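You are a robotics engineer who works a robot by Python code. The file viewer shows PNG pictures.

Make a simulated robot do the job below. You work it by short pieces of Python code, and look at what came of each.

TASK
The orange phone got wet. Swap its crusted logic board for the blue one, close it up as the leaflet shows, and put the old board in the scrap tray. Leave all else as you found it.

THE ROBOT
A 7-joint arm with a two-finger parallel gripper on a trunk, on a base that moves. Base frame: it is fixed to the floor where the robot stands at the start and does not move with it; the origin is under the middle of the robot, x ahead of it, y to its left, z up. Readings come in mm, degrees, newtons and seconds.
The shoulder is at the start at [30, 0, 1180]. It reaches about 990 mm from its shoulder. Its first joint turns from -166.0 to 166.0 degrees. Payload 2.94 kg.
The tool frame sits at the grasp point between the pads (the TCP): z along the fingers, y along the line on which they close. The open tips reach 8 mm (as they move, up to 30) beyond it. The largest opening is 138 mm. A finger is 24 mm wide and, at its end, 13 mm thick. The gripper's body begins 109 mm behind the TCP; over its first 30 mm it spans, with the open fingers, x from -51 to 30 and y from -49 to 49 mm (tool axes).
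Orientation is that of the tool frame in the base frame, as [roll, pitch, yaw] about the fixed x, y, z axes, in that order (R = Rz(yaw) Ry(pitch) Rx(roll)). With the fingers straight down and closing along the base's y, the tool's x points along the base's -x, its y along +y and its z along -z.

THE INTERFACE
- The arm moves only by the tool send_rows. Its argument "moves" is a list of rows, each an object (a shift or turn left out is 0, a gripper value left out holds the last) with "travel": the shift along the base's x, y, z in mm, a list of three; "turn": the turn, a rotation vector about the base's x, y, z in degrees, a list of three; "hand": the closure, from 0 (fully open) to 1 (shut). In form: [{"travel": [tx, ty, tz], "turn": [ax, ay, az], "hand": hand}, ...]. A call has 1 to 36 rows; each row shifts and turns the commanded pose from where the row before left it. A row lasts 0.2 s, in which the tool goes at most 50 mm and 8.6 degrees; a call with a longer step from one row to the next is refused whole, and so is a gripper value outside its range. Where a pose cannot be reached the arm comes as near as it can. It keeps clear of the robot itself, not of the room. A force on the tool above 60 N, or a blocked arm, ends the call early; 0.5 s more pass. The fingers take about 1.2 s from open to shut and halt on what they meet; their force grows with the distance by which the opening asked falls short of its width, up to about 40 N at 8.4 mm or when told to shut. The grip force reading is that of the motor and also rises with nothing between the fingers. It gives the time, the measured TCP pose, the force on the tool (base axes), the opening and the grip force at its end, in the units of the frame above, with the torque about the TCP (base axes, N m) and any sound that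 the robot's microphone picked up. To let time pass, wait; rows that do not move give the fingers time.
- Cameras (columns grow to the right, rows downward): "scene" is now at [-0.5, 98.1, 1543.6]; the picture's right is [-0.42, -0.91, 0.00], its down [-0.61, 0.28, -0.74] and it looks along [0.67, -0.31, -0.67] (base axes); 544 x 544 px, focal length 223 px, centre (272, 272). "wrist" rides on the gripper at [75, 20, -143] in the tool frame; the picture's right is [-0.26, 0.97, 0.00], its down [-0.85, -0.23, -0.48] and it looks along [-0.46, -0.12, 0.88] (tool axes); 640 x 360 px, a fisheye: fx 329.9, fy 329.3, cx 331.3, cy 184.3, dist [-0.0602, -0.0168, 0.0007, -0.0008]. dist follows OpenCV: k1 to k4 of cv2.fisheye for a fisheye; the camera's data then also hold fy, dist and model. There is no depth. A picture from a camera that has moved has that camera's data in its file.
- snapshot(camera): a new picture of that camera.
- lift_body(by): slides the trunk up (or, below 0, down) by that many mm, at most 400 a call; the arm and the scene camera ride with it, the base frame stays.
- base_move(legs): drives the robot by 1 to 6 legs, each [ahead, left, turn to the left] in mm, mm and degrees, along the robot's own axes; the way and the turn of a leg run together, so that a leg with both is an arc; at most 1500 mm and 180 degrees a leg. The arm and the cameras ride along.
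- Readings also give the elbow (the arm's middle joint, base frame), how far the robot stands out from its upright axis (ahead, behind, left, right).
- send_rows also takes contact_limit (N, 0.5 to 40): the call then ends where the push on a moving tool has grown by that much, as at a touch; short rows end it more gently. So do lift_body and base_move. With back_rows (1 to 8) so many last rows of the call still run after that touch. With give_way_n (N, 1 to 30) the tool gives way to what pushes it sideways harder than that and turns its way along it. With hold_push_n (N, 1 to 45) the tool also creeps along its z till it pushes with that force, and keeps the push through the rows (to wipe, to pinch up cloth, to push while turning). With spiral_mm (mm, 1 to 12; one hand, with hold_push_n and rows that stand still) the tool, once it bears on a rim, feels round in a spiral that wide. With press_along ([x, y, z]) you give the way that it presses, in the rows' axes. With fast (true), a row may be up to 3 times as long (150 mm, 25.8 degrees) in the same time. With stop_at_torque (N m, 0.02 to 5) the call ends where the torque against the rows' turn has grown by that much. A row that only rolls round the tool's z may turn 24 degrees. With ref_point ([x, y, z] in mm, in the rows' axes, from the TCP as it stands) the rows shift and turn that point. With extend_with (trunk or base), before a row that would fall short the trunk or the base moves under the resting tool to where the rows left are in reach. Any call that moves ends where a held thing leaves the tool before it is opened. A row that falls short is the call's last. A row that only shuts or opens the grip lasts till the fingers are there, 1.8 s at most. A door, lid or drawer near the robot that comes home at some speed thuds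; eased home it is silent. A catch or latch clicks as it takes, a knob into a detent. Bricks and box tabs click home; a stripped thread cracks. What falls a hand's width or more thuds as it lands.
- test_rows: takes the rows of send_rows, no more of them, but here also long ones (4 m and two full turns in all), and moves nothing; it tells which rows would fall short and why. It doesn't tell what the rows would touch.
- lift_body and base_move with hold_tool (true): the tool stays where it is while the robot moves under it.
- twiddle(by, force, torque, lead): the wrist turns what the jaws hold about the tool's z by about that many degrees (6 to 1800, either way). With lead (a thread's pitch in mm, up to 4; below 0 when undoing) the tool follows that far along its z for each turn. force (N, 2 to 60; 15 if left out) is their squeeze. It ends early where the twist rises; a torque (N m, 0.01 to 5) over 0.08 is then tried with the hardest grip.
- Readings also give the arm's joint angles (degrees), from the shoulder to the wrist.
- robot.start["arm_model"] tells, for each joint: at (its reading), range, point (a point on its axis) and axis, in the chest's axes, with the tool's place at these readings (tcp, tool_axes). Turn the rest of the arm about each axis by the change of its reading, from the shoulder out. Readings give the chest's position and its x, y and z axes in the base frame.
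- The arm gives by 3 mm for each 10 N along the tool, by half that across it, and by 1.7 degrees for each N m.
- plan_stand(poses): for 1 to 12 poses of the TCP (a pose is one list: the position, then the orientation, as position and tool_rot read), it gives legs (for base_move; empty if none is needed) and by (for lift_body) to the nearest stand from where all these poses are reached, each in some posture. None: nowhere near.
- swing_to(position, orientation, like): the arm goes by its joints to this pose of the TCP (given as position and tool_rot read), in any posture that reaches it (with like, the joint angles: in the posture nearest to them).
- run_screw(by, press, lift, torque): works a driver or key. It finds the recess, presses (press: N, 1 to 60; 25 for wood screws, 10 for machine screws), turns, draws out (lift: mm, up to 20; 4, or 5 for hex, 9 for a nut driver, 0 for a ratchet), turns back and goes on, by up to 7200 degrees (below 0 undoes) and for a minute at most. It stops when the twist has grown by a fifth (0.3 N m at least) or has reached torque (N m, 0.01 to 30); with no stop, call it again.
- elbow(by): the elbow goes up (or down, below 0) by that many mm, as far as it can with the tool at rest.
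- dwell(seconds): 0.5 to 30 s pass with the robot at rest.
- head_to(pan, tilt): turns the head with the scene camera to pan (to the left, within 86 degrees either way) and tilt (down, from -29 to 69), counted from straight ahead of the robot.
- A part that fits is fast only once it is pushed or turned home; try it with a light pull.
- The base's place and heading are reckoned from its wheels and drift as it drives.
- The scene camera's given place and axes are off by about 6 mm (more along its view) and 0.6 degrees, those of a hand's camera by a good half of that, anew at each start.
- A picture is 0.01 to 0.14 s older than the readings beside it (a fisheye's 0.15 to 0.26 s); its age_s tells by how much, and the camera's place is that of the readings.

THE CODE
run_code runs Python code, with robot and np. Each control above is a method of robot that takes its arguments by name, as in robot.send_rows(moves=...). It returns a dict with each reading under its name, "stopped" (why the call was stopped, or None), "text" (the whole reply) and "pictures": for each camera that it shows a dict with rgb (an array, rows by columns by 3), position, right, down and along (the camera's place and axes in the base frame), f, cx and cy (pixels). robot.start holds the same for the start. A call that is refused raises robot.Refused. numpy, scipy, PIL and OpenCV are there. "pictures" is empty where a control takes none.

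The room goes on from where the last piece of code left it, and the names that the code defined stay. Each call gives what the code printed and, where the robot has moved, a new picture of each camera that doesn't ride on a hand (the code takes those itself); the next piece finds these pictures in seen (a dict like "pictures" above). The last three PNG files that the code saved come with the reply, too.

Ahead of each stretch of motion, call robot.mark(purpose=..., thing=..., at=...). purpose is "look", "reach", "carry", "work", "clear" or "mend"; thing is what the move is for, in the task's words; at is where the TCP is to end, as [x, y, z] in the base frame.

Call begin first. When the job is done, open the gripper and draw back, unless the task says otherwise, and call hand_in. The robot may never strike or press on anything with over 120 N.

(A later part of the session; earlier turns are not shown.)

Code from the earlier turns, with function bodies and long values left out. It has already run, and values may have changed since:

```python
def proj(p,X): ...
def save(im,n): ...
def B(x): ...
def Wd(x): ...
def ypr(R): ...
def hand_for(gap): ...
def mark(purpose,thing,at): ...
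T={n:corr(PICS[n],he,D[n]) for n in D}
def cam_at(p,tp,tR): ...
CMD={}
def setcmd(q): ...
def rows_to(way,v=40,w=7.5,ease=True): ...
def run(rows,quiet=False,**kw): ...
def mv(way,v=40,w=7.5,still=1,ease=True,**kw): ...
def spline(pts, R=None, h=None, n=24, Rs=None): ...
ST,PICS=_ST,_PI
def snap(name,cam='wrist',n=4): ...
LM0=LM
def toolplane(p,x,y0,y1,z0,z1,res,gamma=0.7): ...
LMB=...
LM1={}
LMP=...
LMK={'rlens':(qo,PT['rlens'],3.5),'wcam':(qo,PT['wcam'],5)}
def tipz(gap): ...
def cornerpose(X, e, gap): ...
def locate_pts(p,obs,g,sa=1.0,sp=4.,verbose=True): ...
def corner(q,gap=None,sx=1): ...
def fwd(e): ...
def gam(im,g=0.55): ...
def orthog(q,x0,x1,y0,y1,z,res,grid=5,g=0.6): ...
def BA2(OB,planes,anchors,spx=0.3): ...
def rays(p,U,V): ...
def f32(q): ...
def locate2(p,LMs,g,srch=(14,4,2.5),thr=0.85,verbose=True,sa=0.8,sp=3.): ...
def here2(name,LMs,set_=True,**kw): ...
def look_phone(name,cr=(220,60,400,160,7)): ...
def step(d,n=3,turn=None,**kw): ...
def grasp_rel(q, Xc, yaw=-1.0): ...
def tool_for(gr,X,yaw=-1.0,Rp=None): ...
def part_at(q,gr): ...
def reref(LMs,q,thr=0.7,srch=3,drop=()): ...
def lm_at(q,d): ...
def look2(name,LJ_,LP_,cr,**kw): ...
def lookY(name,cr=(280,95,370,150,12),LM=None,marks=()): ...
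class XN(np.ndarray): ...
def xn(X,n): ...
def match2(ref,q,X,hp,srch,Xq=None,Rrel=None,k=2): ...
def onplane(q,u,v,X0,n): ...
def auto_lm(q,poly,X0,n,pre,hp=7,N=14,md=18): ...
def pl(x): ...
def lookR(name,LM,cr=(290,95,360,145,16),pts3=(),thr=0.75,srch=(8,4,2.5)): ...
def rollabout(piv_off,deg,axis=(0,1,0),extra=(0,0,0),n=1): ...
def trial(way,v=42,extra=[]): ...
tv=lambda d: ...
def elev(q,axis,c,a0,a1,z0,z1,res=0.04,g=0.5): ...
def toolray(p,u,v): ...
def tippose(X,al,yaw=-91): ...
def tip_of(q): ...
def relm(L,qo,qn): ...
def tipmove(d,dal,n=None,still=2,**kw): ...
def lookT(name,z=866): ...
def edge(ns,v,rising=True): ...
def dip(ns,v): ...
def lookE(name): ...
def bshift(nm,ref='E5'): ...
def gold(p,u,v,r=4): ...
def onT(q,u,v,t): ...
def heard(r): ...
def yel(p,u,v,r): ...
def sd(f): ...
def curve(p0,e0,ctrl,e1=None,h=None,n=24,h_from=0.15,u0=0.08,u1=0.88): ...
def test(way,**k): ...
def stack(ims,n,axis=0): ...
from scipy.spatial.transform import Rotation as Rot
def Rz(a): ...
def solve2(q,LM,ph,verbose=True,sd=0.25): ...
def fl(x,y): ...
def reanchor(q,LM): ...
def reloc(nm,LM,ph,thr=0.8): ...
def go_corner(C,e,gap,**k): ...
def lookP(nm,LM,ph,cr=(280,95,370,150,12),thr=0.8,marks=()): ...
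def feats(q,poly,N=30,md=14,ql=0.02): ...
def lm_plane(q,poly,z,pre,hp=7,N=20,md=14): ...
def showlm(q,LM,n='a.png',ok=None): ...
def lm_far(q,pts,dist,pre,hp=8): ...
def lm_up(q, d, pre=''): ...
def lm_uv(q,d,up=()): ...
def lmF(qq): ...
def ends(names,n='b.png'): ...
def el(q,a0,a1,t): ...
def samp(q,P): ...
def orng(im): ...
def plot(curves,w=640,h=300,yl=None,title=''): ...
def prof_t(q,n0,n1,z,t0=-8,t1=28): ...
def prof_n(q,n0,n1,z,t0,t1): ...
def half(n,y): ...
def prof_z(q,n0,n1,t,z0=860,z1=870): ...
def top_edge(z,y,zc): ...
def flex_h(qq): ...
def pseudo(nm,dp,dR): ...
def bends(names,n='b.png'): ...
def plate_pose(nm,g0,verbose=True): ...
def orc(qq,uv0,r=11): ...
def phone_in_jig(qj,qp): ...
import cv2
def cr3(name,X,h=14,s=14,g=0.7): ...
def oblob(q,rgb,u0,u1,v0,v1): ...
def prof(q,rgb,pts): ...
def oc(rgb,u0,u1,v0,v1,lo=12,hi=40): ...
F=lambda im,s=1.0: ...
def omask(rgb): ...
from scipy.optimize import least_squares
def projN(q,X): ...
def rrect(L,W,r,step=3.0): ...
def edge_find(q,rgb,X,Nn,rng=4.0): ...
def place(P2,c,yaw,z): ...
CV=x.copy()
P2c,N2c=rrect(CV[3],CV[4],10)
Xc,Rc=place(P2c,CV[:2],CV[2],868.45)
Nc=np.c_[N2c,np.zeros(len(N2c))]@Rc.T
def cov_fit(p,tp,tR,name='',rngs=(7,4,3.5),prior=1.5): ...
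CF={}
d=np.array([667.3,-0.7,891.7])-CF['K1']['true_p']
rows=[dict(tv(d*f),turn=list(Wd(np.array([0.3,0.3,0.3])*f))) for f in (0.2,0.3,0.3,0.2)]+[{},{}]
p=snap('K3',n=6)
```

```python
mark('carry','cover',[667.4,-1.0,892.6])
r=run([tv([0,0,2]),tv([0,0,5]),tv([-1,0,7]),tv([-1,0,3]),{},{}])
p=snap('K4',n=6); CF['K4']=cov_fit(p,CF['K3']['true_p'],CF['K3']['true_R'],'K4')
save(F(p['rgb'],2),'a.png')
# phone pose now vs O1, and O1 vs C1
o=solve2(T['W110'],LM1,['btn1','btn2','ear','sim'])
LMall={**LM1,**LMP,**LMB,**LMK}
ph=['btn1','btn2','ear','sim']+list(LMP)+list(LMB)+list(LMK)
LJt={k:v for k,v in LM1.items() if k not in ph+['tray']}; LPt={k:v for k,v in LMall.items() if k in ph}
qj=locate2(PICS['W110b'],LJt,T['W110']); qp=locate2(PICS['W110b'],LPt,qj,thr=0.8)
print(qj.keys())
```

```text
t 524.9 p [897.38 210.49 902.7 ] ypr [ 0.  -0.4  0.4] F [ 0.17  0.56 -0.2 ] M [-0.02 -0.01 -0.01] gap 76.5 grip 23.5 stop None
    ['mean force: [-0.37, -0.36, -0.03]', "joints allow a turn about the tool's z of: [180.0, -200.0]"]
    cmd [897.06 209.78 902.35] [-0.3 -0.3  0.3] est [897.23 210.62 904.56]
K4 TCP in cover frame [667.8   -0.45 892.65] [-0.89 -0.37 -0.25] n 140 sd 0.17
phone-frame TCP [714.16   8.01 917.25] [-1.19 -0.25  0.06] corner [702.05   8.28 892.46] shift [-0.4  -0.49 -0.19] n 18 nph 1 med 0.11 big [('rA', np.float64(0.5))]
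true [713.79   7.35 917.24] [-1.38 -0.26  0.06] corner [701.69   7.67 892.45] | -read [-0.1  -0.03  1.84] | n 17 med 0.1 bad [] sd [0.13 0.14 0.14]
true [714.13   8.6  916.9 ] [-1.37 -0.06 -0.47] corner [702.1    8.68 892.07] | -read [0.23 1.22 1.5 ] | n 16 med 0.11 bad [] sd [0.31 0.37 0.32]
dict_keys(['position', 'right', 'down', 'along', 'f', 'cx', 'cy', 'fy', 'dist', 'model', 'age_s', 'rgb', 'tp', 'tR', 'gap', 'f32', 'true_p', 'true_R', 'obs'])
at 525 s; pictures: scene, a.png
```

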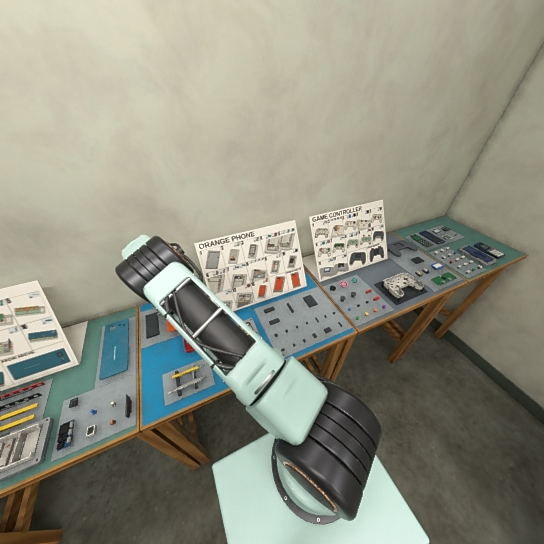

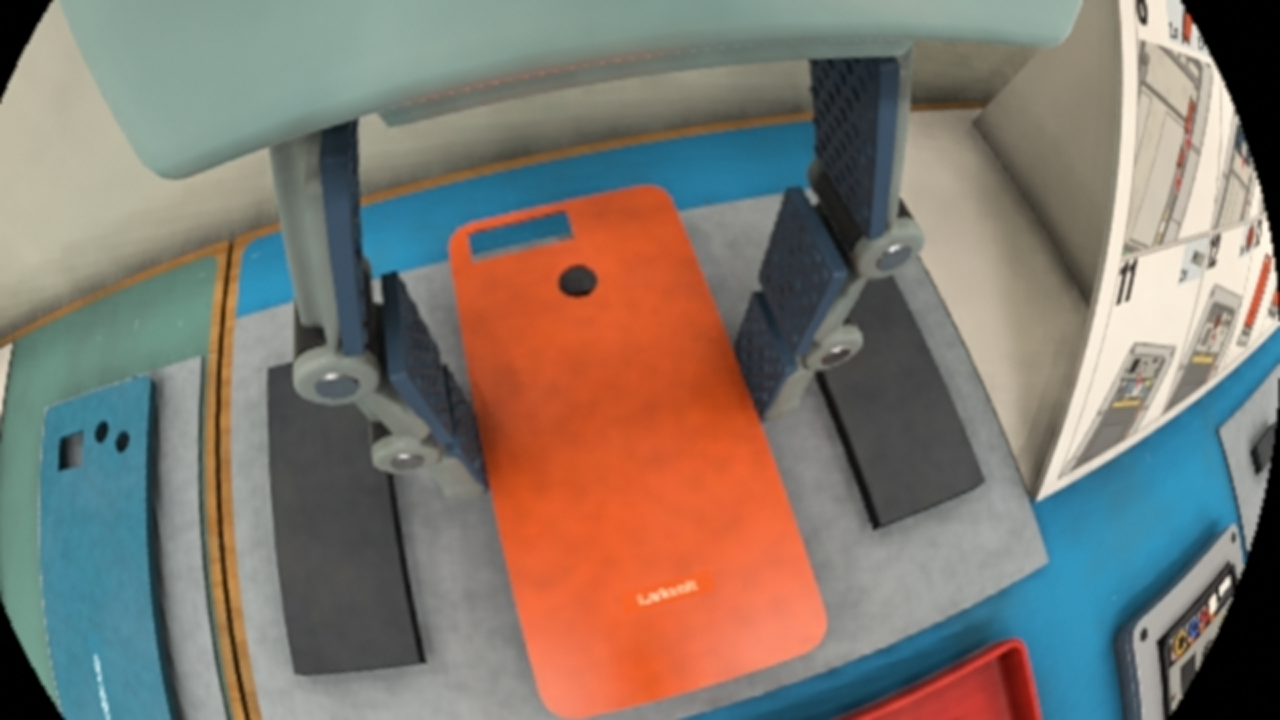

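```python
qc1=locate2(PICS['C1'],LJt,T['C1'])
qO=locate2(PICS['O1'],LJt,T['O1'])
def sil(q,rgb,z,side,ns,t0):
    out=[]
    for n in ns:
        ts=t0(n)+side*np.arange(-3,3.01,0.1)
        P=np.mean([prof(q,rgb,[(n+dn,t,z) for t in ts]) for dn in (-1,0,1)],0).mean(1)
        lo=P[:15].mean(); hi=P[-10:].mean(); k=len(P)-1-np.argmax((P<(lo+hi)/2)[::-1])
        out.append((n,ts[k],lo,hi))
    return np.array(out)
for nm,q_,rgb in [('O1',qO,PICS['O1']['rgb']),('now',qj,PICS['W110b']['rgb'])]:
    Ls=sil(q_,rgb,865,1,[645,650,655,660,665,670,675,680,685,697,702,707,712,717,722,727,732,737],lambda n:36-0.015*(n-668))
    Rs=sil(q_,rgb,865,-1,[615,620,625,630,635,700,705,710,715,720,725,730,735],lambda n:-37.5-0.015*(n-668))
    for S_ in (Ls,Rs):
        c=np.polyfit(S_[:,0]-668,S_[:,1],1); print(nm,'t@668',round(c[1],2),'yaw',round(np.degrees(c[0]),2),np.round(S_[:,1]-np.polyval(c,S_[:,0]-668),1))
def darkc(q,rgb,X,rad,kind):
    g=np.arange(-rad,rad+.01,0.2); pts=[(X[0]+a,X[1]+b,X[2]) for a in g for b in g if a*a+b*b<=rad*rad]
    P=prof(q,rgb,pts); pts=np.array(pts)
    w=(P.mean(1).max()*0+np.percentile(P.mean(1),60)-P.mean(1)) if kind=='dark' else (P[:,0]-P[:,2])-np.percentile(P[:,0]-P[:,2],40)
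    w=np.clip(w,0,None); return (pts*w[:,None]).sum(0)/w.sum()
for nm,q_,rgb in [('C1',qc1,PICS['C1']['rgb']),('O1',qO,PICS['O1']['rgb']),('now',qj,PICS['W110b']['rgb'])]:
    res=[]
    for X,rad,kind in [((737,22.7,868.6),4.2,'dark'),((736.8,10.5,868.6),3.0,'dark'),((736.6,0,868.6),2.4,'dark'),((713.8,-1.4,868.7),5.3,'or')]:
        for it in range(4): X=darkc(q_,rgb,X,rad,kind)
        res.append(X[:2])
    print(nm,np.array(res).ravel())
print('C1 frame shift',qc1['true_p']-T['C1']['true_p'],ypr(qc1['true_R']),ypr(T['C1']['true_R']))
```

```text
true [667.89  -0.48 904.08] [-0.88 -0.1   0.48] corner [655.85  -0.09 879.55] | -read [-1.72 -0.54  0.28] | n 15 med 0.24 bad [] sd [0.15 0.14 0.13]
true [712.33   2.74 905.6 ] [-0.62 -0.14  0.62] corner [700.27   3.14 880.94] | -read [-1.71  0.7   0.8 ] | n 17 med 0.01 bad [] sd [0.1  0.11 0.12]
O1 t@668 36.69 yaw -0.26 [ 0.3  0.2  0.1 -0.  -0.1 -0.2 -0.2 -0.3 -0.5 -0.6 -0.4  0.2  0.5  1.3  1.4  0.4 -1.1 -1. ]
O1 t@668 -37.89 yaw -1.2 [-0.   0.   0.  -0.   0.1  0.4  0.1 -0.4 -0.2 -0.4 -0.5  0.5  0.5]
now t@668 35.82 yaw -0.49 [ 0.4  0.  -0.  -0.2 -0.1 -0.1 -0.3 -0.3 -0.3  0.3  0.3  0.3  0.3  0.2  0.1 -0.1 -0.2 -0.3]
now t@668 -39.25 yaw -1.32 [ 0.2  0.3 -0.1 -0.1 -0.2  0.9 -0.2 -0.5 -0.9 -0.8 -0.8  1.   1.1]
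C1 [737.03  22.97 737.04  10.58 736.7    0.19 714.14  -1.4 ]
O1 [737.19  23.2  736.99  10.91 736.78   0.41 714.05  -0.85]
now [736.72  22.51 736.55  10.12 736.39  -0.33 713.21  -1.25]
C1 frame shift [ 0.18 -0.1  -0.31] [-0.88 -0.1   0.48] [-1.   -0.14  0.46]
at 525 s; pictures: none, as the robot has not moved
```

```python
print(type(qp['obs']), list(qp['obs'].items())[:2] if isinstance(qp['obs'],dict) else qp['obs'][:2])
obs=qp['obs'] if isinstance(qp['obs'],dict) else {o_[0]:o_[1:] for o_ in qp['obs']}
def circ(q,rgb,c,z,r0,kind):
    th=np.linspace(0,2*np.pi,48,endpoint=False); c=np.array(c,float)
    for it in range(3):
        rr=np.arange(r0-1.6,r0+1.61,0.05); E=[]
        for a in th:
            P=prof(q,rgb,[(c[0]+r_*np.cos(a),c[1]+r_*np.sin(a),z) for r_ in rr])
            if kind=='min': k=np.argmin(P.mean(1))
            elif kind=='or':
                s=P[:,0]-P[:,2]; k=np.argmax(s<(s[:6].mean()+s.min())/2)
            elif kind=='hole':
                s=P[:,0]-P[:,2]; k=np.argmax(s>(s[-6:].mean()+s.min())/2)
            E.append(rr[k])
        A=np.c_[np.cos(th),np.sin(th),np.ones(48)]; s_=np.linalg.lstsq(A,np.array(E),rcond=None)[0]; c=c+s_[:2]
    return np.round(np.r_[c,s_[2],np.std(E-A@s_)],2)
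for nm,q_,rgb in [('O1',qO,PICS['O1']['rgb']),('now',qj,PICS['W110b']['rgb'])]:
    print(nm,'ring',circ(q_,rgb,(713.6,-1.5),866.8,6.7,'min'),'sensor',circ(q_,rgb,(713.6,-1.2),868.7,4.6,'or'))
print('C1 sensor',circ(qc1,PICS['C1']['rgb'],(714,-1.4),868.7,4.2,'or'))
for k in ['K1','K2','K4','C7']: print(k,'hole',circ(CF[k],PICS[k]['rgb'],(714,-1.4),868.45,6.0,'hole'))
stack([orthog(dict(qc1,rgb=PICS['C1']['rgb']),703,725,-13,10,868.6,0.05),orthog(dict(qj,rgb=PICS['W110b']['rgb']),703,725,-13,10,868.6,0.05),orthog(dict(CF['K4'],rgb=PICS['K4']['rgb']),703,725,-13,10,868.45,0.05)],'a.png',1);
```

```text
<class 'dict'> [('btn1', (np.float64(252.93506612866068), np.float64(124.67565954587646))), ('btn2', (np.float64(236.81545075847177), np.float64(77.36933832237031)))]
O1 ring [714.12  -1.21   6.72   0.07] sensor [714.07  -0.94   4.66   0.05]
now ring [713.54  -1.93   6.71   0.06] sensor [713.24  -1.44   4.66   0.04]
C1 sensor [713.94  -1.46   3.9    0.07]
K1 hole [713.5   -1.4    5.91   0.05]
K2 hole [713.45  -1.41   5.87   0.05]
K4 hole [713.55  -1.4    5.84   0.08]
C7 hole [713.52  -1.38   5.9    0.05]
at 525 s; pictures: a.png
```

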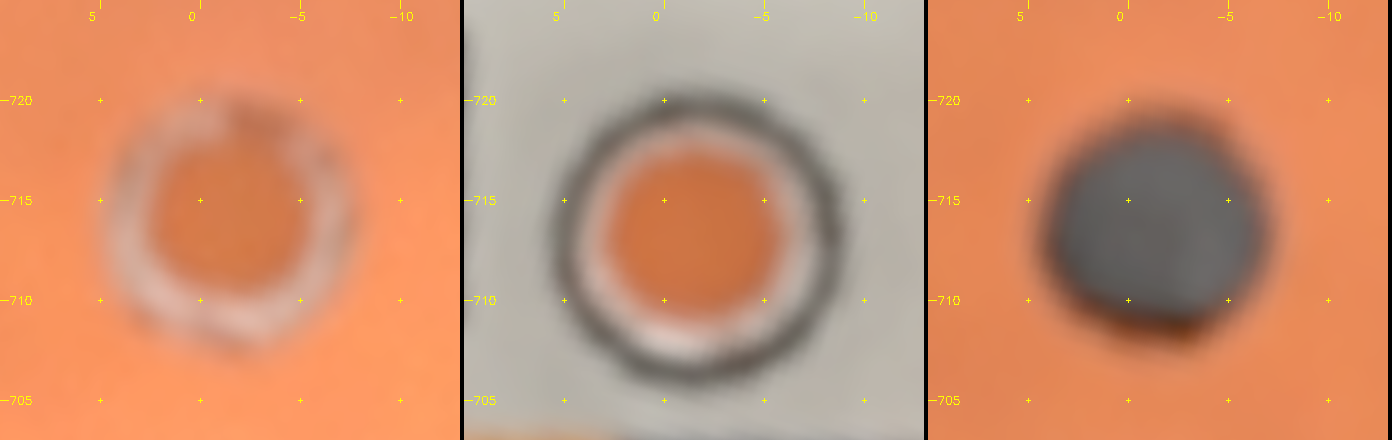

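```python
def planar(qj,obs,LM):
    A=[];Bv=[]
    for k,uv in obs.items():
        X=np.array(LM[k][1],float); Y=onplane(qj,uv[0],uv[1],np.array([0,0,X[2]]),np.array([0,0,1.]))
        A.append(X[:2]); Bv.append(Y[:2]-X[:2])
    A=np.array(A);Bv=np.array(Bv); c=np.array([668.,-0.7])
    f=lambda x:(np.c_[x[0]-np.radians(x[2])*(A[:,1]-c[1]),x[1]+np.radians(x[2])*(A[:,0]-c[0])]-Bv).ravel()
    s_=least_squares(f,np.zeros(3),loss='soft_l1',f_scale=0.15); return s_.x,np.std(s_.fun)
qpO=locate2(PICS['O1'],LPt,qO,verbose=False)
dN,sd1=planar(qj,qp['obs'],LPt); dO,sd2=planar(qO,qpO['obs'],LPt); print(dN,sd1,dO,sd2,dN-dO)
# target of cover in the LJt frame
dd=dN-dO
cen=np.array([CV[0]+0.18+0.05+dd[0],CV[1]-0.1+0.15+dd[1]]); yawT=CV[2]+0.12+0.1+dd[2]
print('cover target',cen,yawT)
def hand_target(cf,cen,yawT,dz=0):
    Rz=Rot.from_euler('z',yawT-CV[2],degrees=True).as_matrix(); c0=np.array([CV[0],CV[1],868.45])
    return np.array([cen[0],cen[1],868.45-0.15+dz])+Rz@(cf['true_p']-c0),Rz@cf['true_R']
pT,RT=hand_target(CF['K4'],cen,yawT); print(pT,ypr(RT))
p0=CMD['p'].copy(); tH=pT+[0,0,14]
way=curve(p0,ypr(CMD['R']),[p0+[0,0,45],[800,212,955],[680,235,955],[665,70,950],tH+[0,0,30],tH],ypr(RT),n=48)
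rows=rows_to(way,v=22); P=p0.copy()
for x in rows:
    P=P+B(np.array(x['travel'])); print(np.round(P),end=' ')
test(way,v=22)
```

```text
[-0.47 -0.8  -0.01] 0.14737268150737687 [-0.  0. -0.] 0.011218461579325795 [-0.47 -0.8  -0.01]
cover target [667.83  -1.47] -0.729337972302558
[667.56  -1.21 892.5 ] [-0.68 -0.37 -0.25]
[895. 210. 913.] [879. 210. 927.] [859. 210. 936.] [838. 209. 941.] [817. 206. 945.] [796. 201. 947.] [775. 194. 949.] [756. 184. 950.] [738. 172. 950.] [722. 157. 950.] [708. 141. 949.] [697. 123. 947.] [688. 103. 945.] [680.  83. 942.] [675.  62. 939.] [671.  41. 934.] [668.  21. 928.] [668.   3. 916.] [668.  -1. 907.] 19 every row is in reach
at 525 s; pictures: scene
```

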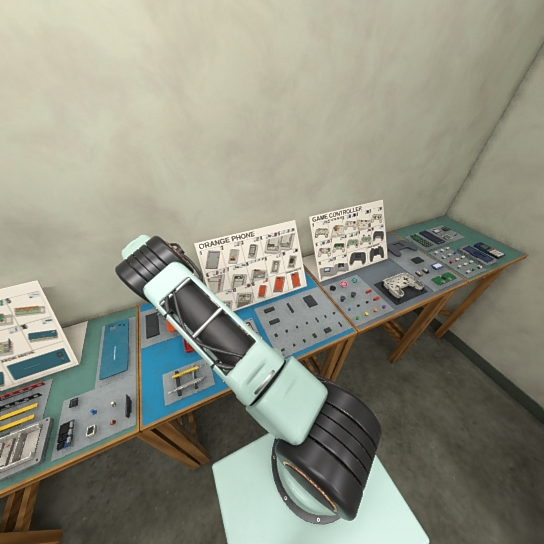

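```python
r=mv(way,v=22,still=2)
def lookC(name):
    p=snap(name,n=6)
    g=cam_at(p,ST['p']+CMD['dp'],CMD['dR']@ST['R'])
    qj=locate2(p,LJc,g,thr=0.8,srch=(10,5,2.5)); T[name]=qj
    cf=cov_fit(p,CFL[0]['true_p'],CFL[0]['true_R'],name); CF[name]=cf
    # cover pose in the jig frame
    R=qj['true_R']@cf['true_R'].T; f=lambda X: qj['true_p']+R@(np.array(X,float)-cf['true_p'])
    c=f([CV[0],CV[1],868.45]); e=Rot.from_matrix(R).as_euler('ZYX',degrees=True)
    cor=[f(np.array([CV[0],CV[1],868.45])+Rc@np.array([a*78,b*38,0]))[2] for a,b in [(1,1),(1,-1),(-1,1),(-1,-1)]]
    print('cover centre',c,'err',c[:2]-cen,'yaw err',round(CV[2]+e[0]-yawT,2),'pitch,roll',e[1:],'corner z FL FR NL NR',np.round(cor,2))
    save(F(p['rgb'],2),'a.png'); return qj,c,R
CFL=[CF['K4']]
LJc=dict(LJt); 
for k,v in LM0.items():
    print(k,np.round(v[1],1),end='; ')
print()
qj,c,Rcv=lookC('K5')
```

```text
t 529.2 p [666.28  -1.42 907.3 ] ypr [-0.4 -0.5 -0.2] F [-0.41 -0.42  0.6 ] M [-0.01 -0.   -0.02] gap 76.5 grip 23.7 stop None
    ['mean force: [0.11, 0.16, -0.59]', "joints allow a turn about the tool's z of: [230.0, -230.0]"]
    cmd [667.56  -1.21 906.5 ] [-0.68 -0.37 -0.25] est [666.13  -1.29 909.16]
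sFL [754.7  40.  863.5]; sFR [753.  -49.6 863.5]; sNR [582.1 -45.5 863.5]; gFL [694.3  48.3 863.5]; gNL [644.8  49.  863.5]; gNR [642.4 -54.  863.5]; gFR [692.1 -55.2 863.5]; scr [618.4  61.6 849.2]; scr2 [666.5  76.9 849.2]; scr3 [578.5 -64.7 849.2]; matFL [805.6 -85.8 850.6]; matNL [566.8 -78.8 850.6]; tmat [681.3 136.4 850.6]; bmat [806.5  69.4 850.6]; r1 [ 652.6 -109.7  858.5]; r2 [ 651.4 -153.5  858.5]; r3 [ 592.3 -106.4  858.5]; r4 [ 590.4 -150.1  858.5]; r5 [ 589.2 -191.9  858.5]; 
true [665.72  -2.62 907.97] [-0.79 -0.51 -0.3 ] corner [653.48  -2.59 880.99] | -read [-0.56 -1.19  0.67] | n 13 med 0.17 bad [] sd [0.16 0.18 0.15]
K5 TCP in cover frame [667.68  -0.35 892.66] [-0.89 -0.26 -0.4 ] n 138 sd 0.16
cover centre [666.    -2.94 883.76] err [-1.83 -1.47] yaw err -0.1 pitch,roll [0.24 0.1 ] corner z FL FR NL NR [883.48 883.36 884.16 884.03]
at 529 s; pictures: scene, a.png
```

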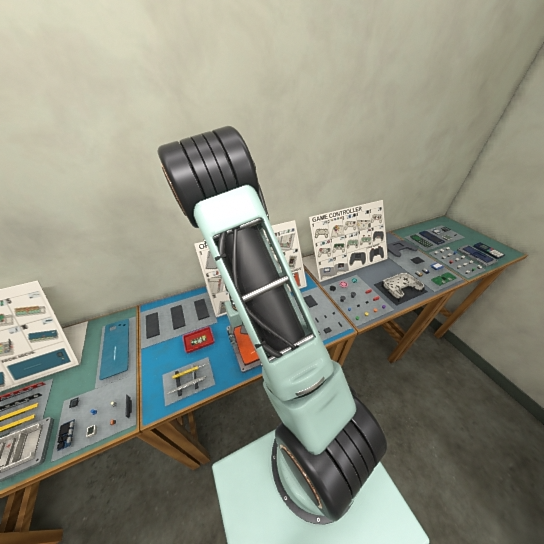

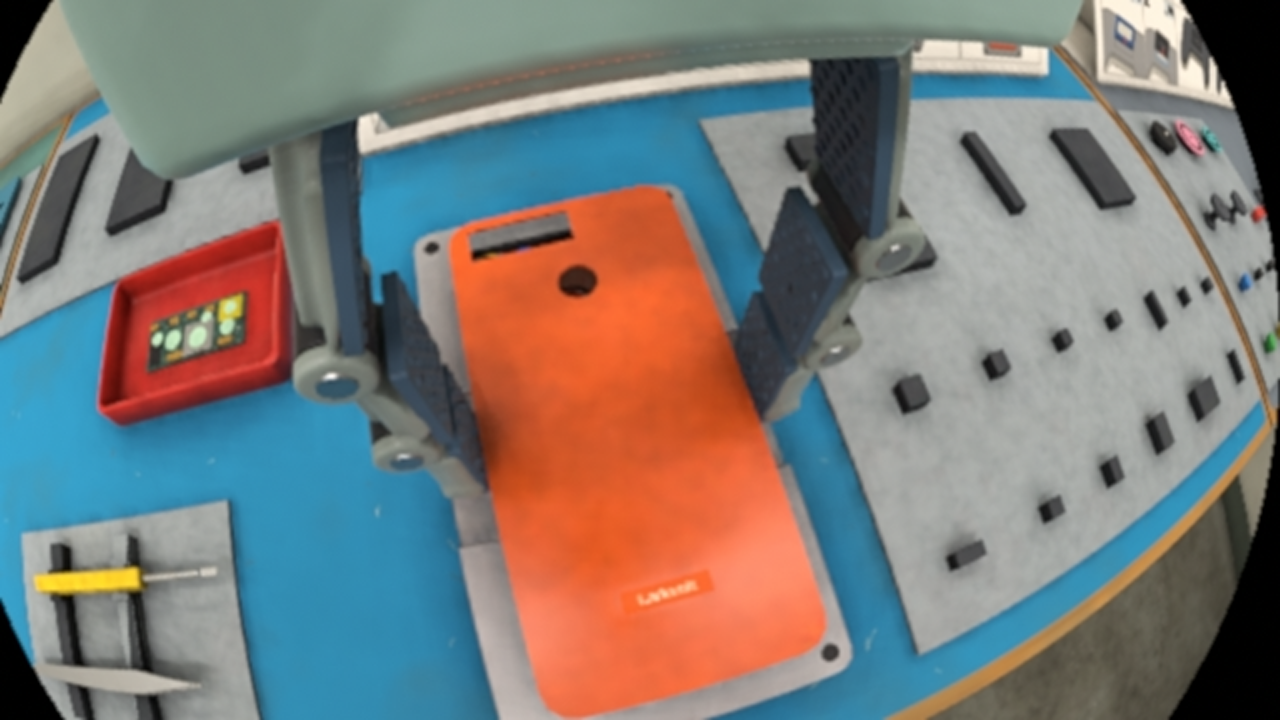

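```python
qc3=locate2(PICS['C3'],LJt,T['C3'],thr=0.8)
hp0=LJt['sFL'][2]
for k in ['sFL','sNR','gNL','scr','scr2','scr3','matFL','matNL','tmat','r1','r2','r3','r4','r5','sFR']:
    LJc[k+'_3']=(qc3,np.array(LM0[k][1],float),hp0)
qj,c,Rcv=lookC('K5')
setcmd(qj)
d=np.r_[cen-c[:2],874.0-c[2]]; print(d)
tn=np.array([-0.1,-0.2,0.1])
rows=[dict(tv(d*np.array([f,f,g])),turn=list(Wd(tn*f))) for f,g in ((0.4,0.2),(0.4,0.3),(0.2,0.3),(0,0.2))]+[{},{}]
r=run(rows)
qj,c,Rcv=lookC('K6')
```

```text
true [667.06  -0.8  892.02] [-0.94 -0.13  0.41] corner [655.    -0.41 864.98] | -read [-1.93 -0.49  0.32] | n 13 med 0.18 bad [] sd [0.13 0.13 0.14]
true [665.73  -2.58 908.02] [-0.8  -0.55 -0.34] corner [653.47  -2.57 881.05] | -read [-0.55 -1.16  0.72] | n 26 med 0.14 bad [] sd [0.1  0.11 0.1 ]
K5 TCP in cover frame [667.7   -0.36 892.69] [-0.89 -0.28 -0.38] n 138 sd 0.16
cover centre [665.99  -2.92 883.78] err [-1.85 -1.45] yaw err -0.12 pitch,roll [0.27 0.04] corner z FL FR NL NR [883.45 883.4  884.17 884.12]
[ 1.85  1.45 -9.78]
t 530.5 p [669.48   1.37 896.6 ] ypr [-0.4 -0.5 -0.2] F [-0.04 -0.63 -0.7 ] M [0.01 0.01 0.01] gap 76.5 grip 23.9 stop None
    ['mean force: [-0.34, -0.25, -0.12]', "joints allow a turn about the tool's z of: [230.0, -230.0]"]
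    cmd [667.57  -1.13 898.24] [-0.7  -0.35 -0.44] est [668.93   0.21 897.32]
true [669.06  -0.22 897.81] [-0.76 -0.46 -0.42] corner [656.85  -0.25 870.81] | -read [-0.42 -1.58  1.21] | n 27 med 0.12 bad [] sd [0.09 0.1  0.09]
K6 TCP in cover frame [667.42   2.89 889.21] [-0.84  0.03 -7.33] n 125 sd 0.22
cover centre [669.57  -1.3  876.76] err [1.74 0.17] yaw err -0.13 pitch,roll [0.39 6.91] corner z FL FR NL NR [880.64 871.51 882.01 872.87]
at 531 s; pictures: scene, a.png
```

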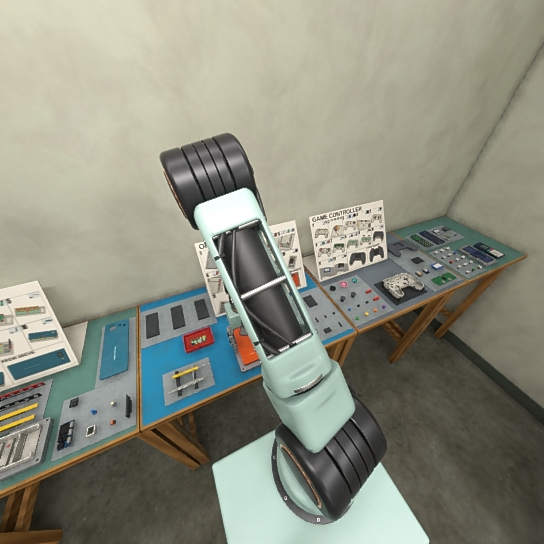

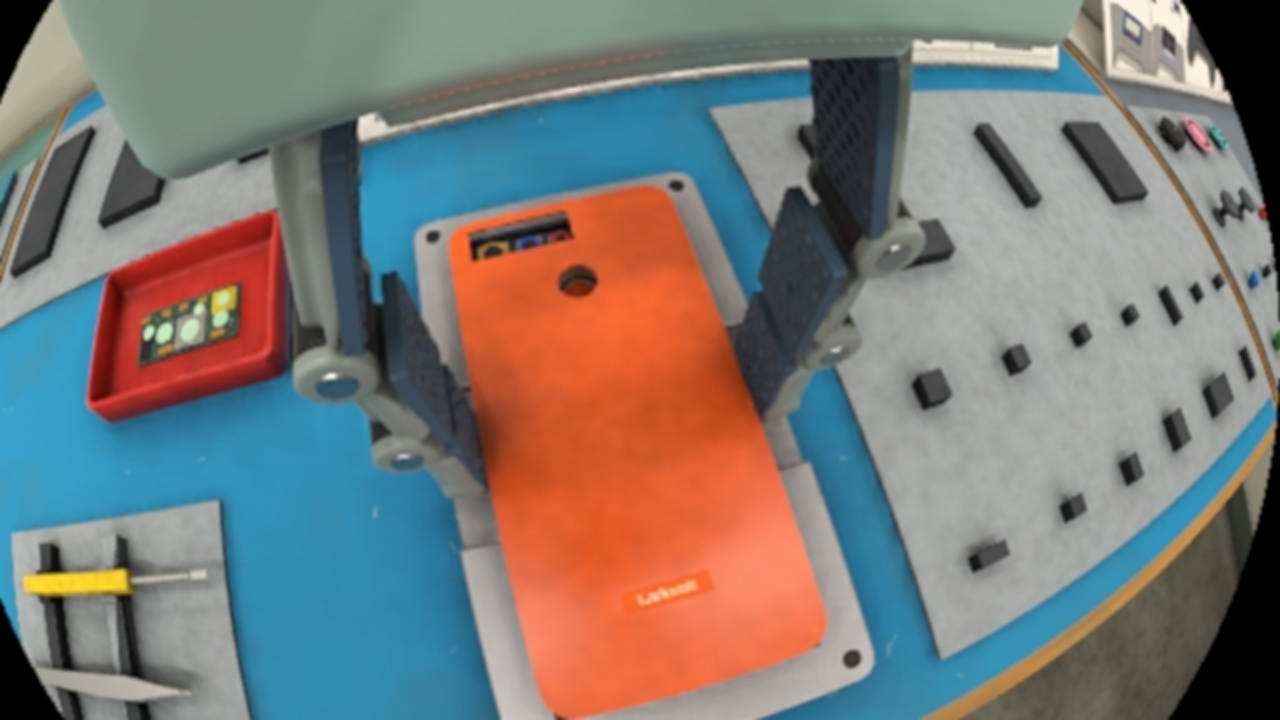

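```python
CFK=CF['K4']
Lcov={'logo':(CFK,np.array([616.5,0.1,868.45]),hp0),'logoL':(CFK,np.array([616.6,8,868.45]),hp0),'logoR':(CFK,np.array([616.3,-8,868.45]),hp0)}
def slip(p):
    a=cv2.cvtColor(PICS['K5']['rgb'],cv2.COLOR_RGB2GRAY).astype(np.float32); b=cv2.cvtColor(p['rgb'],cv2.COLOR_RGB2GRAY).astype(np.float32)
    u,v=np.round(proj(CFK,Wd(np.array([616.5,0.1,868.45])))).astype(int)
    t=a[v-7:v+8,u-16:u+17]; s=b[v-12:v+13,u-21:u+22]
    t=cv2.resize(t,None,fx=8,fy=8,interpolation=cv2.INTER_CUBIC); s=cv2.resize(s,None,fx=8,fy=8,interpolation=cv2.INTER_CUBIC)
    m=cv2.matchTemplate(s,t,cv2.TM_CCOEFF_NORMED); _,mx,_,l=cv2.minMaxLoc(m); return (l[0]/8-5,l[1]/8-5,round(mx,2))
def lookC(name):
    p=snap(name,n=6)
    g=cam_at(p,ST['p']+CMD['dp'],CMD['dR']@ST['R'])
    qj=locate2(p,LJc,g,thr=0.8,srch=(10,5,2.5)); T[name]=qj; cf=CFK
    R=qj['true_R']@cf['true_R'].T; f=lambda X: qj['true_p']+R@(np.array(X,float)-cf['true_p'])
    c=f([CV[0],CV[1],868.45]); e=Rot.from_matrix(R).as_euler('ZYX',degrees=True)
    cor=[f(np.array([CV[0],CV[1],868.45])+Rc@np.array([a*78,b*38,0]))[2] for a,b in [(1,1),(1,-1),(-1,1),(-1,-1)]]
    print('cover centre',c,'err',c[:2]-cen,'yaw err',round(CV[2]+e[0]-yawT,2),'pitch,roll',e[1:],'corner z FL FR NL NR',np.round(cor,2),'logo shift px',slip(p))
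    save(F(p['rgb'],2)[130:720,340:950],'a.png'); return qj,c,R
qj,c,Rcv=lookC('K6')
r=run([tv([-0.6,-0.45,-0.2]),tv([-0.6,-0.45,-0.2]),{},{}])
qj,c,Rcv=lookC('K7')
```

```text
true [669.06  -0.22 897.8 ] [-0.76 -0.46 -0.42] corner [656.85  -0.25 870.81] | -read [-0.42 -1.59  1.2 ] | n 27 med 0.12 bad [] sd [0.09 0.1  0.09]
cover centre [669.3   -0.55 873.6 ] err [1.47 0.92] yaw err -0.08 pitch,roll [ 0.09 -0.16] corner z FL FR NL NR [873.36 873.58 873.61 873.83] logo shift px (0.0, 0.0, 1.0)
t 531.4 p [668.83   1.1  895.6 ] ypr [-0.4 -0.5 -0.2] F [-1.12  0.33  0.8 ] M [-0.01 -0.    0.02] gap 76.5 grip 23.1 stop None
    ['mean force: [-0.24, -0.46, -0.1]', "joints allow a turn about the tool's z of: [230.0, -230.0]"]
    cmd [666.37  -2.03 897.84] [-0.7  -0.35 -0.44] est [668.28  -0.06 896.32]
true [667.6   -1.01 896.4 ] [-0.75 -0.44 -0.36] corner [655.39  -1.02 869.41] | -read [-1.23 -2.11  0.8 ] | n 27 med 0.16 bad [] sd [0.08 0.09 0.09]
cover centre [667.84  -1.32 872.2 ] err [0.01 0.15] yaw err -0.07 pitch,roll [ 0.07 -0.11] corner z FL FR NL NR [872.03 872.17 872.23 872.37] logo shift px (0.0, 0.0, 1.0)
at 531 s; pictures: scene, a.png
```

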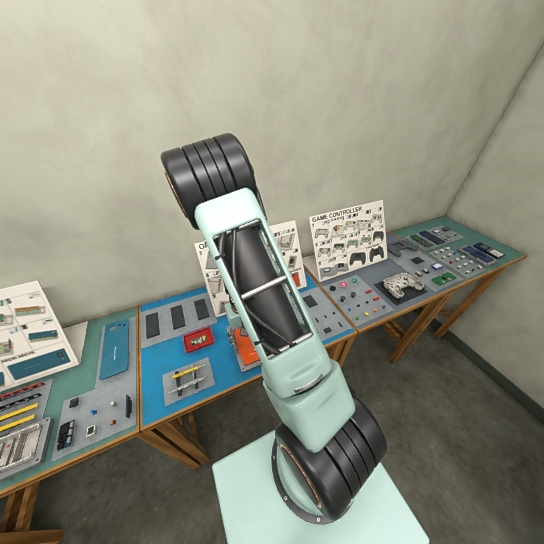

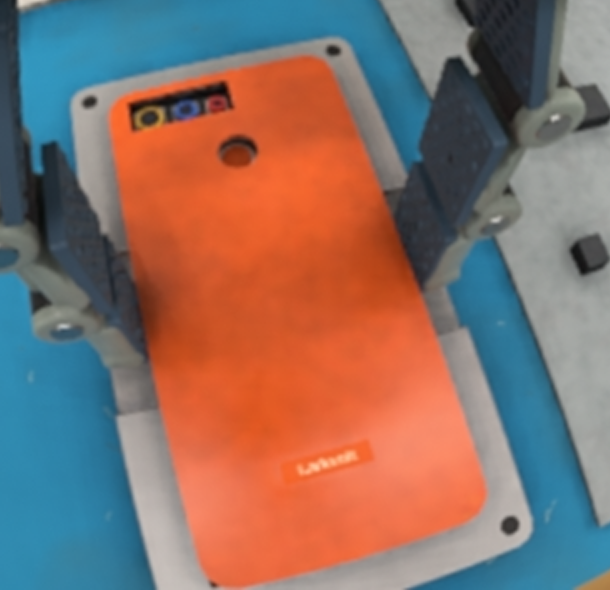

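```python
r=run([tv([0.1,0.05,-0.9]) for _ in range(4)]+[{},{},{}],contact_limit=4); print(heard(r))
qj,c,Rcv=lookC('K8')
```

```text
t 532.7 p [667.78  -1.65 895.  ] ypr [-0.4 -0.5 -0.2] F [-0.29 -0.49  0.3 ] M [-0.    0.04 -0.01] gap 76.5 grip 23.7 stop stopped in row 4: the force on the tool changed by as much as was asked; the commanded pose now lies on the row's line, as far along as the tool got
    ["joints allow a turn about the tool's z of: [230.0, -230.0]", "stopped in row 4: the force on the tool changed by as much as was asked; the commanded pose now lies on the row's line, as far along as the tool got"]
    cmd [667.23  -2.81 895.72] [-0.8  -0.55 -0.34] est [667.23  -2.81 895.72]
[]
true [667.5   -1.06 894.16] [-0.78 -0.34 -0.4 ] corner [655.34  -1.08 867.14] | -read [-0.28  0.6  -0.84] | n 28 med 0.18 bad ['gFR'] sd [0.09 0.09 0.09]
cover centre [667.79  -1.38 869.96] err [-0.05  0.09] yaw err -0.1 pitch,roll [-0.02 -0.14] corner z FL FR NL NR [869.89 870.08 869.83 870.02] logo shift px (0.0, 0.0, 1.0)
at 533 s; pictures: scene, a.png
```

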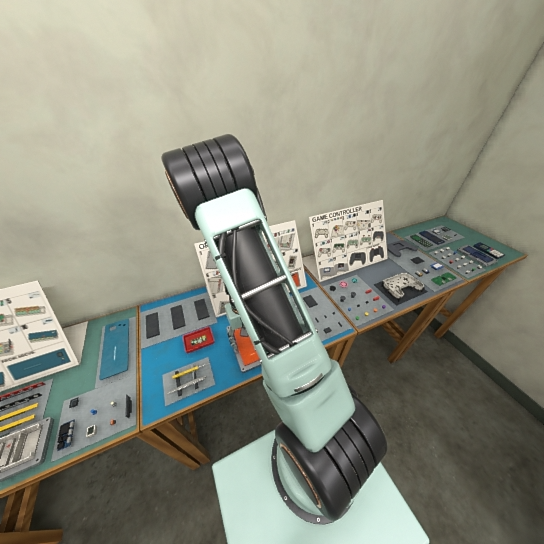

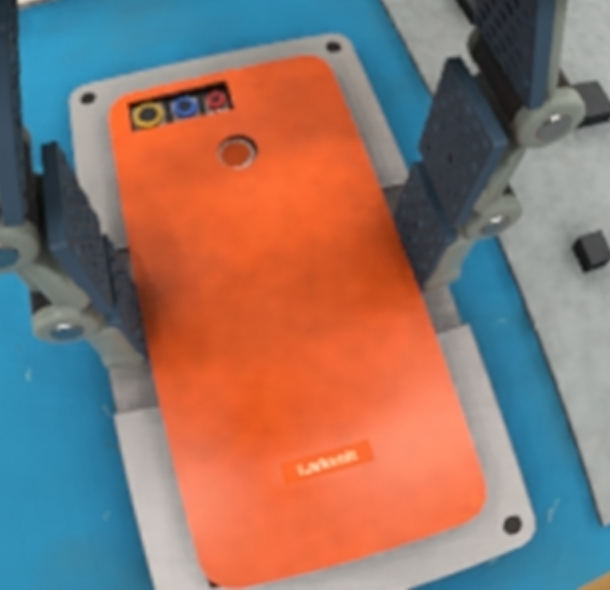

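```python
mark('work','cover',pT)
r=run([tv([0,0,-0.8]) for _ in range(6)]+[{},{},{}],contact_limit=14); print(heard(r))
qj,c,Rcv=lookC('K9')
```

```text
t 534.9 p [668.14  -0.22 892.3 ] ypr [-0.4 -0.5  0.1] F [-1.19 -0.2   9.7 ] M [ 0.21  0.02 -0.02] gap 76.5 grip 24.1 stop None
    ['mean force: [-0.91, -0.27, 10.1]', "joints allow a turn about the tool's z of: [230.0, -230.0]", 'heard: snap']
    cmd [667.23  -2.81 890.92] [-0.8  -0.55 -0.34] est [667.58  -1.37 893.02]
['heard: snap']
true [667.88  -1.12 892.74] [-0.78 -0.39 -0.07] corner [655.7   -0.99 865.73] | -read [-0.26 -0.91  0.44] | n 28 med 0.21 bad ['gFR'] sd [0.09 0.09 0.09]
cover centre [668.15  -1.31 868.53] err [0.31 0.16] yaw err -0.1 pitch,roll [0.02 0.18] corner z FL FR NL NR [868.62 868.38 868.68 868.44] logo shift px (0.0, 0.0, 1.0)
at 535 s; pictures: scene, a.png
```

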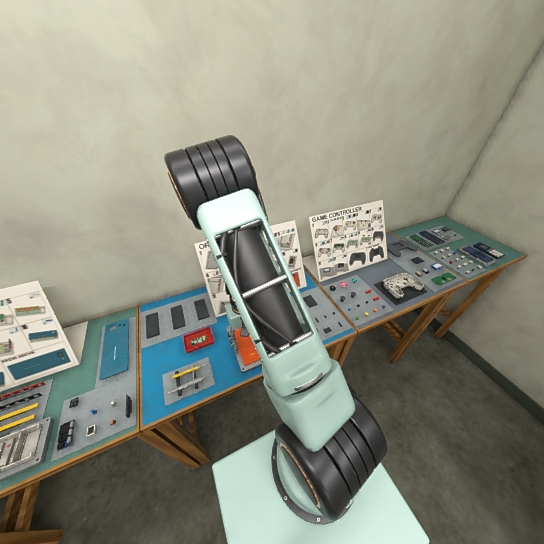

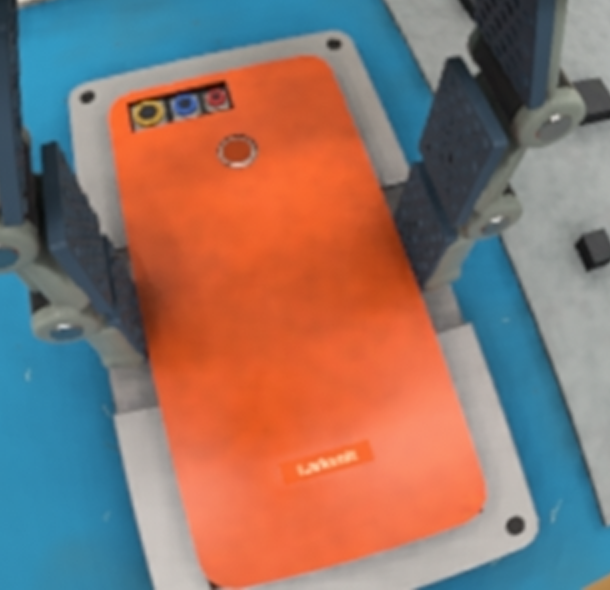

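```python
r=run([tv([0.1,0.3,1.2]),tv([0.1,0.3,1.2]),tv([0,0.2,1.0]),tv([0,0,0.6]),{},{},{},{}]); print(heard(r))
qj,c,Rcv=lookC('K10')
```

```text
t 536.6 p [668.46  -0.65 893.7 ] ypr [-0.5 -0.6 -0.2] F [-1.    0.26 -1.7 ] M [0.02 0.04 0.03] gap 76.5 grip 24.0 stop None
    ['mean force: [-0.6, 0.24, -1.77]', "joints allow a turn about the tool's z of: [230.0, -230.0]"]
    cmd [667.43  -2.01 894.92] [-0.8  -0.55 -0.34] est [667.9   -1.81 894.42]
[]
true [668.38  -0.86 893.59] [-0.77 -0.52 -0.39] corner [656.13  -0.88 866.6 ] | -read [-0.08 -0.21 -0.11] | n 26 med 0.15 bad [] sd [0.09 0.09 0.09]
cover centre [668.59  -1.18 869.38] err [0.75 0.29] yaw err -0.09 pitch,roll [ 0.16 -0.14] corner z FL FR NL NR [869.08 869.26 869.5  869.69] logo shift px (0.0, 0.0, 1.0)
at 537 s; pictures: scene, a.png
```

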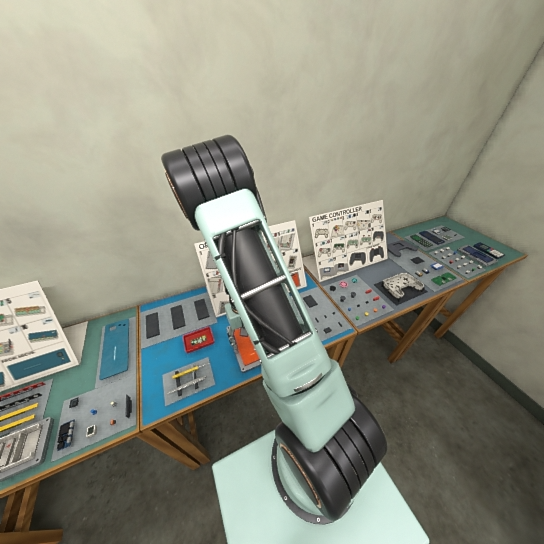

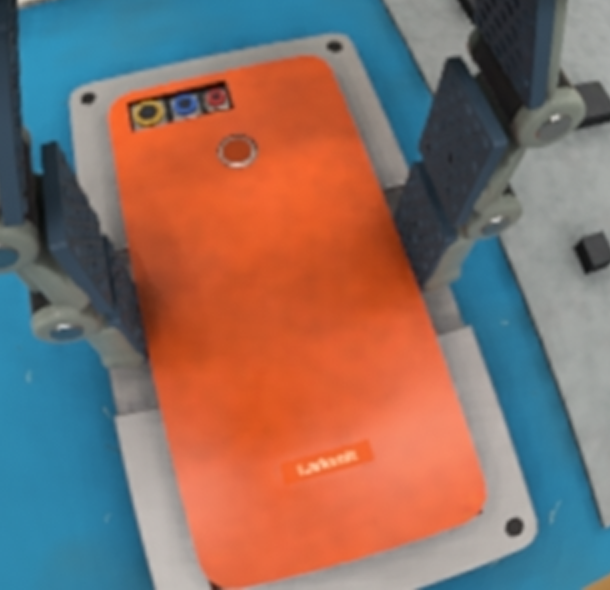

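```python
r=run([tv([-0.2,0,-0.7]),tv([-0.2,0,-0.7]),tv([-0.1,0,-0.5]),{},{},{}],contact_limit=5); print(heard(r))
qj,c,Rcv=lookC('K11')
```

```text
t 538.0 p [668.28   0.02 893.2 ] ypr [-0.5 -0.5 -0.1] F [ 1.19 -2.59  1.9 ] M [ 0.02 -0.06  0.01] gap 76.5 grip 23.8 stop None
    ['mean force: [-0.1, -1.47, 1.75]', "joints allow a turn about the tool's z of: [230.0, -230.0]"]
    cmd [666.93  -2.01 893.02] [-0.8  -0.55 -0.34] est [667.73  -1.13 893.92]
[]
true [668.24  -0.18 892.86] [-0.78 -0.39 -0.31] corner [656.05  -0.16 865.85] | -read [-0.04 -0.2  -0.34] | n 27 med 0.16 bad [] sd [0.09 0.09 0.09]
cover centre [668.5   -0.47 868.66] err [0.67 1.  ] yaw err -0.1 pitch,roll [ 0.03 -0.06] corner z FL FR NL NR [868.58 868.66 868.65 868.73] logo shift px (0.0, 0.0, 1.0)
at 538 s; pictures: scene, a.png
```

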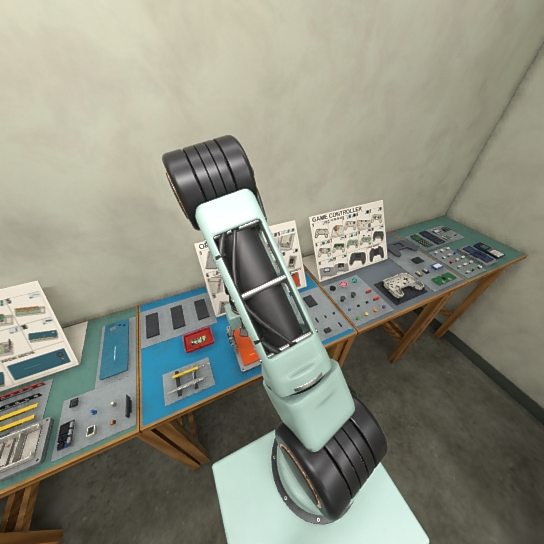

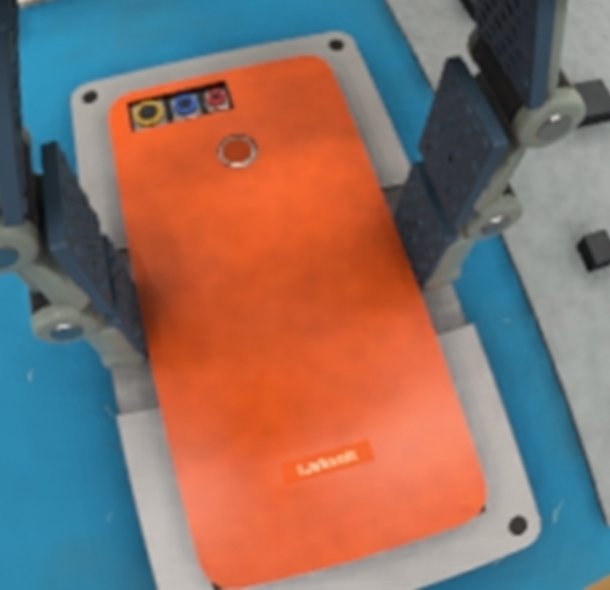

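```python
mark('clear','orange phone',[667,0,906])
r=run([{'hand':hand_for(84)},dict(tv([0,0,2]),hand=hand_for(90)),tv([0,0,5]),tv([0,0,5]),{},{}]); print(heard(r))
p=snap('K12',n=10)
g=cam_at(p,ST['p']+CMD['dp'],CMD['dR']@ST['R']); qj=locate2(p,LJc,g,thr=0.8,srch=(10,5,2.5)); T['K12']=qj
cf=cov_fit(p,qj['true_p'],qj['true_R'],'K12')
R=qj['true_R']@cf['true_R'].T; f=lambda X: qj['true_p']+R@(np.array(X,float)-cf['true_p'])
print('now',f([CV[0],CV[1],868.45]),Rot.from_matrix(R).as_euler('ZYX',degrees=True))
qc1b=locate2(PICS['C1'],LJc,T['C1'],thr=0.8); R1=qc1b['true_R']@CF['C1']['true_R'].T
print('start',qc1b['true_p']+R1@(np.array([CV[0],CV[1],868.45])-CF['C1']['true_p']),Rot.from_matrix(R1).as_euler('ZYX',degrees=True))
stack([orthog(dict(qc1b,rgb=PICS['C1']['rgb']),580,765,-55,52,868.45,0.18),orthog(dict(qj,rgb=p['rgb']),580,765,-55,52,868.45,0.18)],'a.png',1)
stack([orthog(dict(CF['C1'],rgb=PICS['C1']['rgb']),702,750,-15,38,868.45,0.09),orthog(dict(cf,rgb=p['rgb']),702,750,-15,38,868.45,0.09)],'b.png',1)
save(np.vstack([F(PICS['C1']['rgb'],1.6),F(p['rgb'],1.6)]),'c.png')
```

```text
t 539.7 p [666.57   1.85 904.3 ] ypr [-0.1 -0.  -0.3] F [0.41 0.42 0.1 ] M [-0.02 -0.01  0.01] gap 90.1 grip 0.1 stop None
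    ['mean force: [-0.01, 0.07, 0.12]', "joints allow a turn about the tool's z of: [230.0, -230.0]"]
    cmd [666.93  -2.01 905.02] [-0.8  -0.55 -0.34] est [666.01   0.7  905.02]
[]
true [667.13   0.26 903.56] [-0.31  0.01 -0.37] corner [655.14   0.16 878.95] | -read [ 0.57 -1.6  -0.74] | n 29 med 0.15 bad [] sd [0.09 0.09 0.09]
K12 TCP in cover frame [667.     0.21 903.57] [-0.43  0.07 -0.69] n 145 sd 0.12
now [668.17  -0.47 868.44] [0.12 0.06 0.32]
true [667.86  -0.51 904.16] [-0.87 -0.12  0.48] corner [655.81  -0.13 879.64] | -read [-1.75 -0.57  0.36] | n 29 med 0.19 bad [] sd [0.1  0.1  0.09]
start [668.29  -0.87 868.49] [0.11 0.16 0.44]
at 540 s; pictures: scene, a.png, b.png, c.png
```

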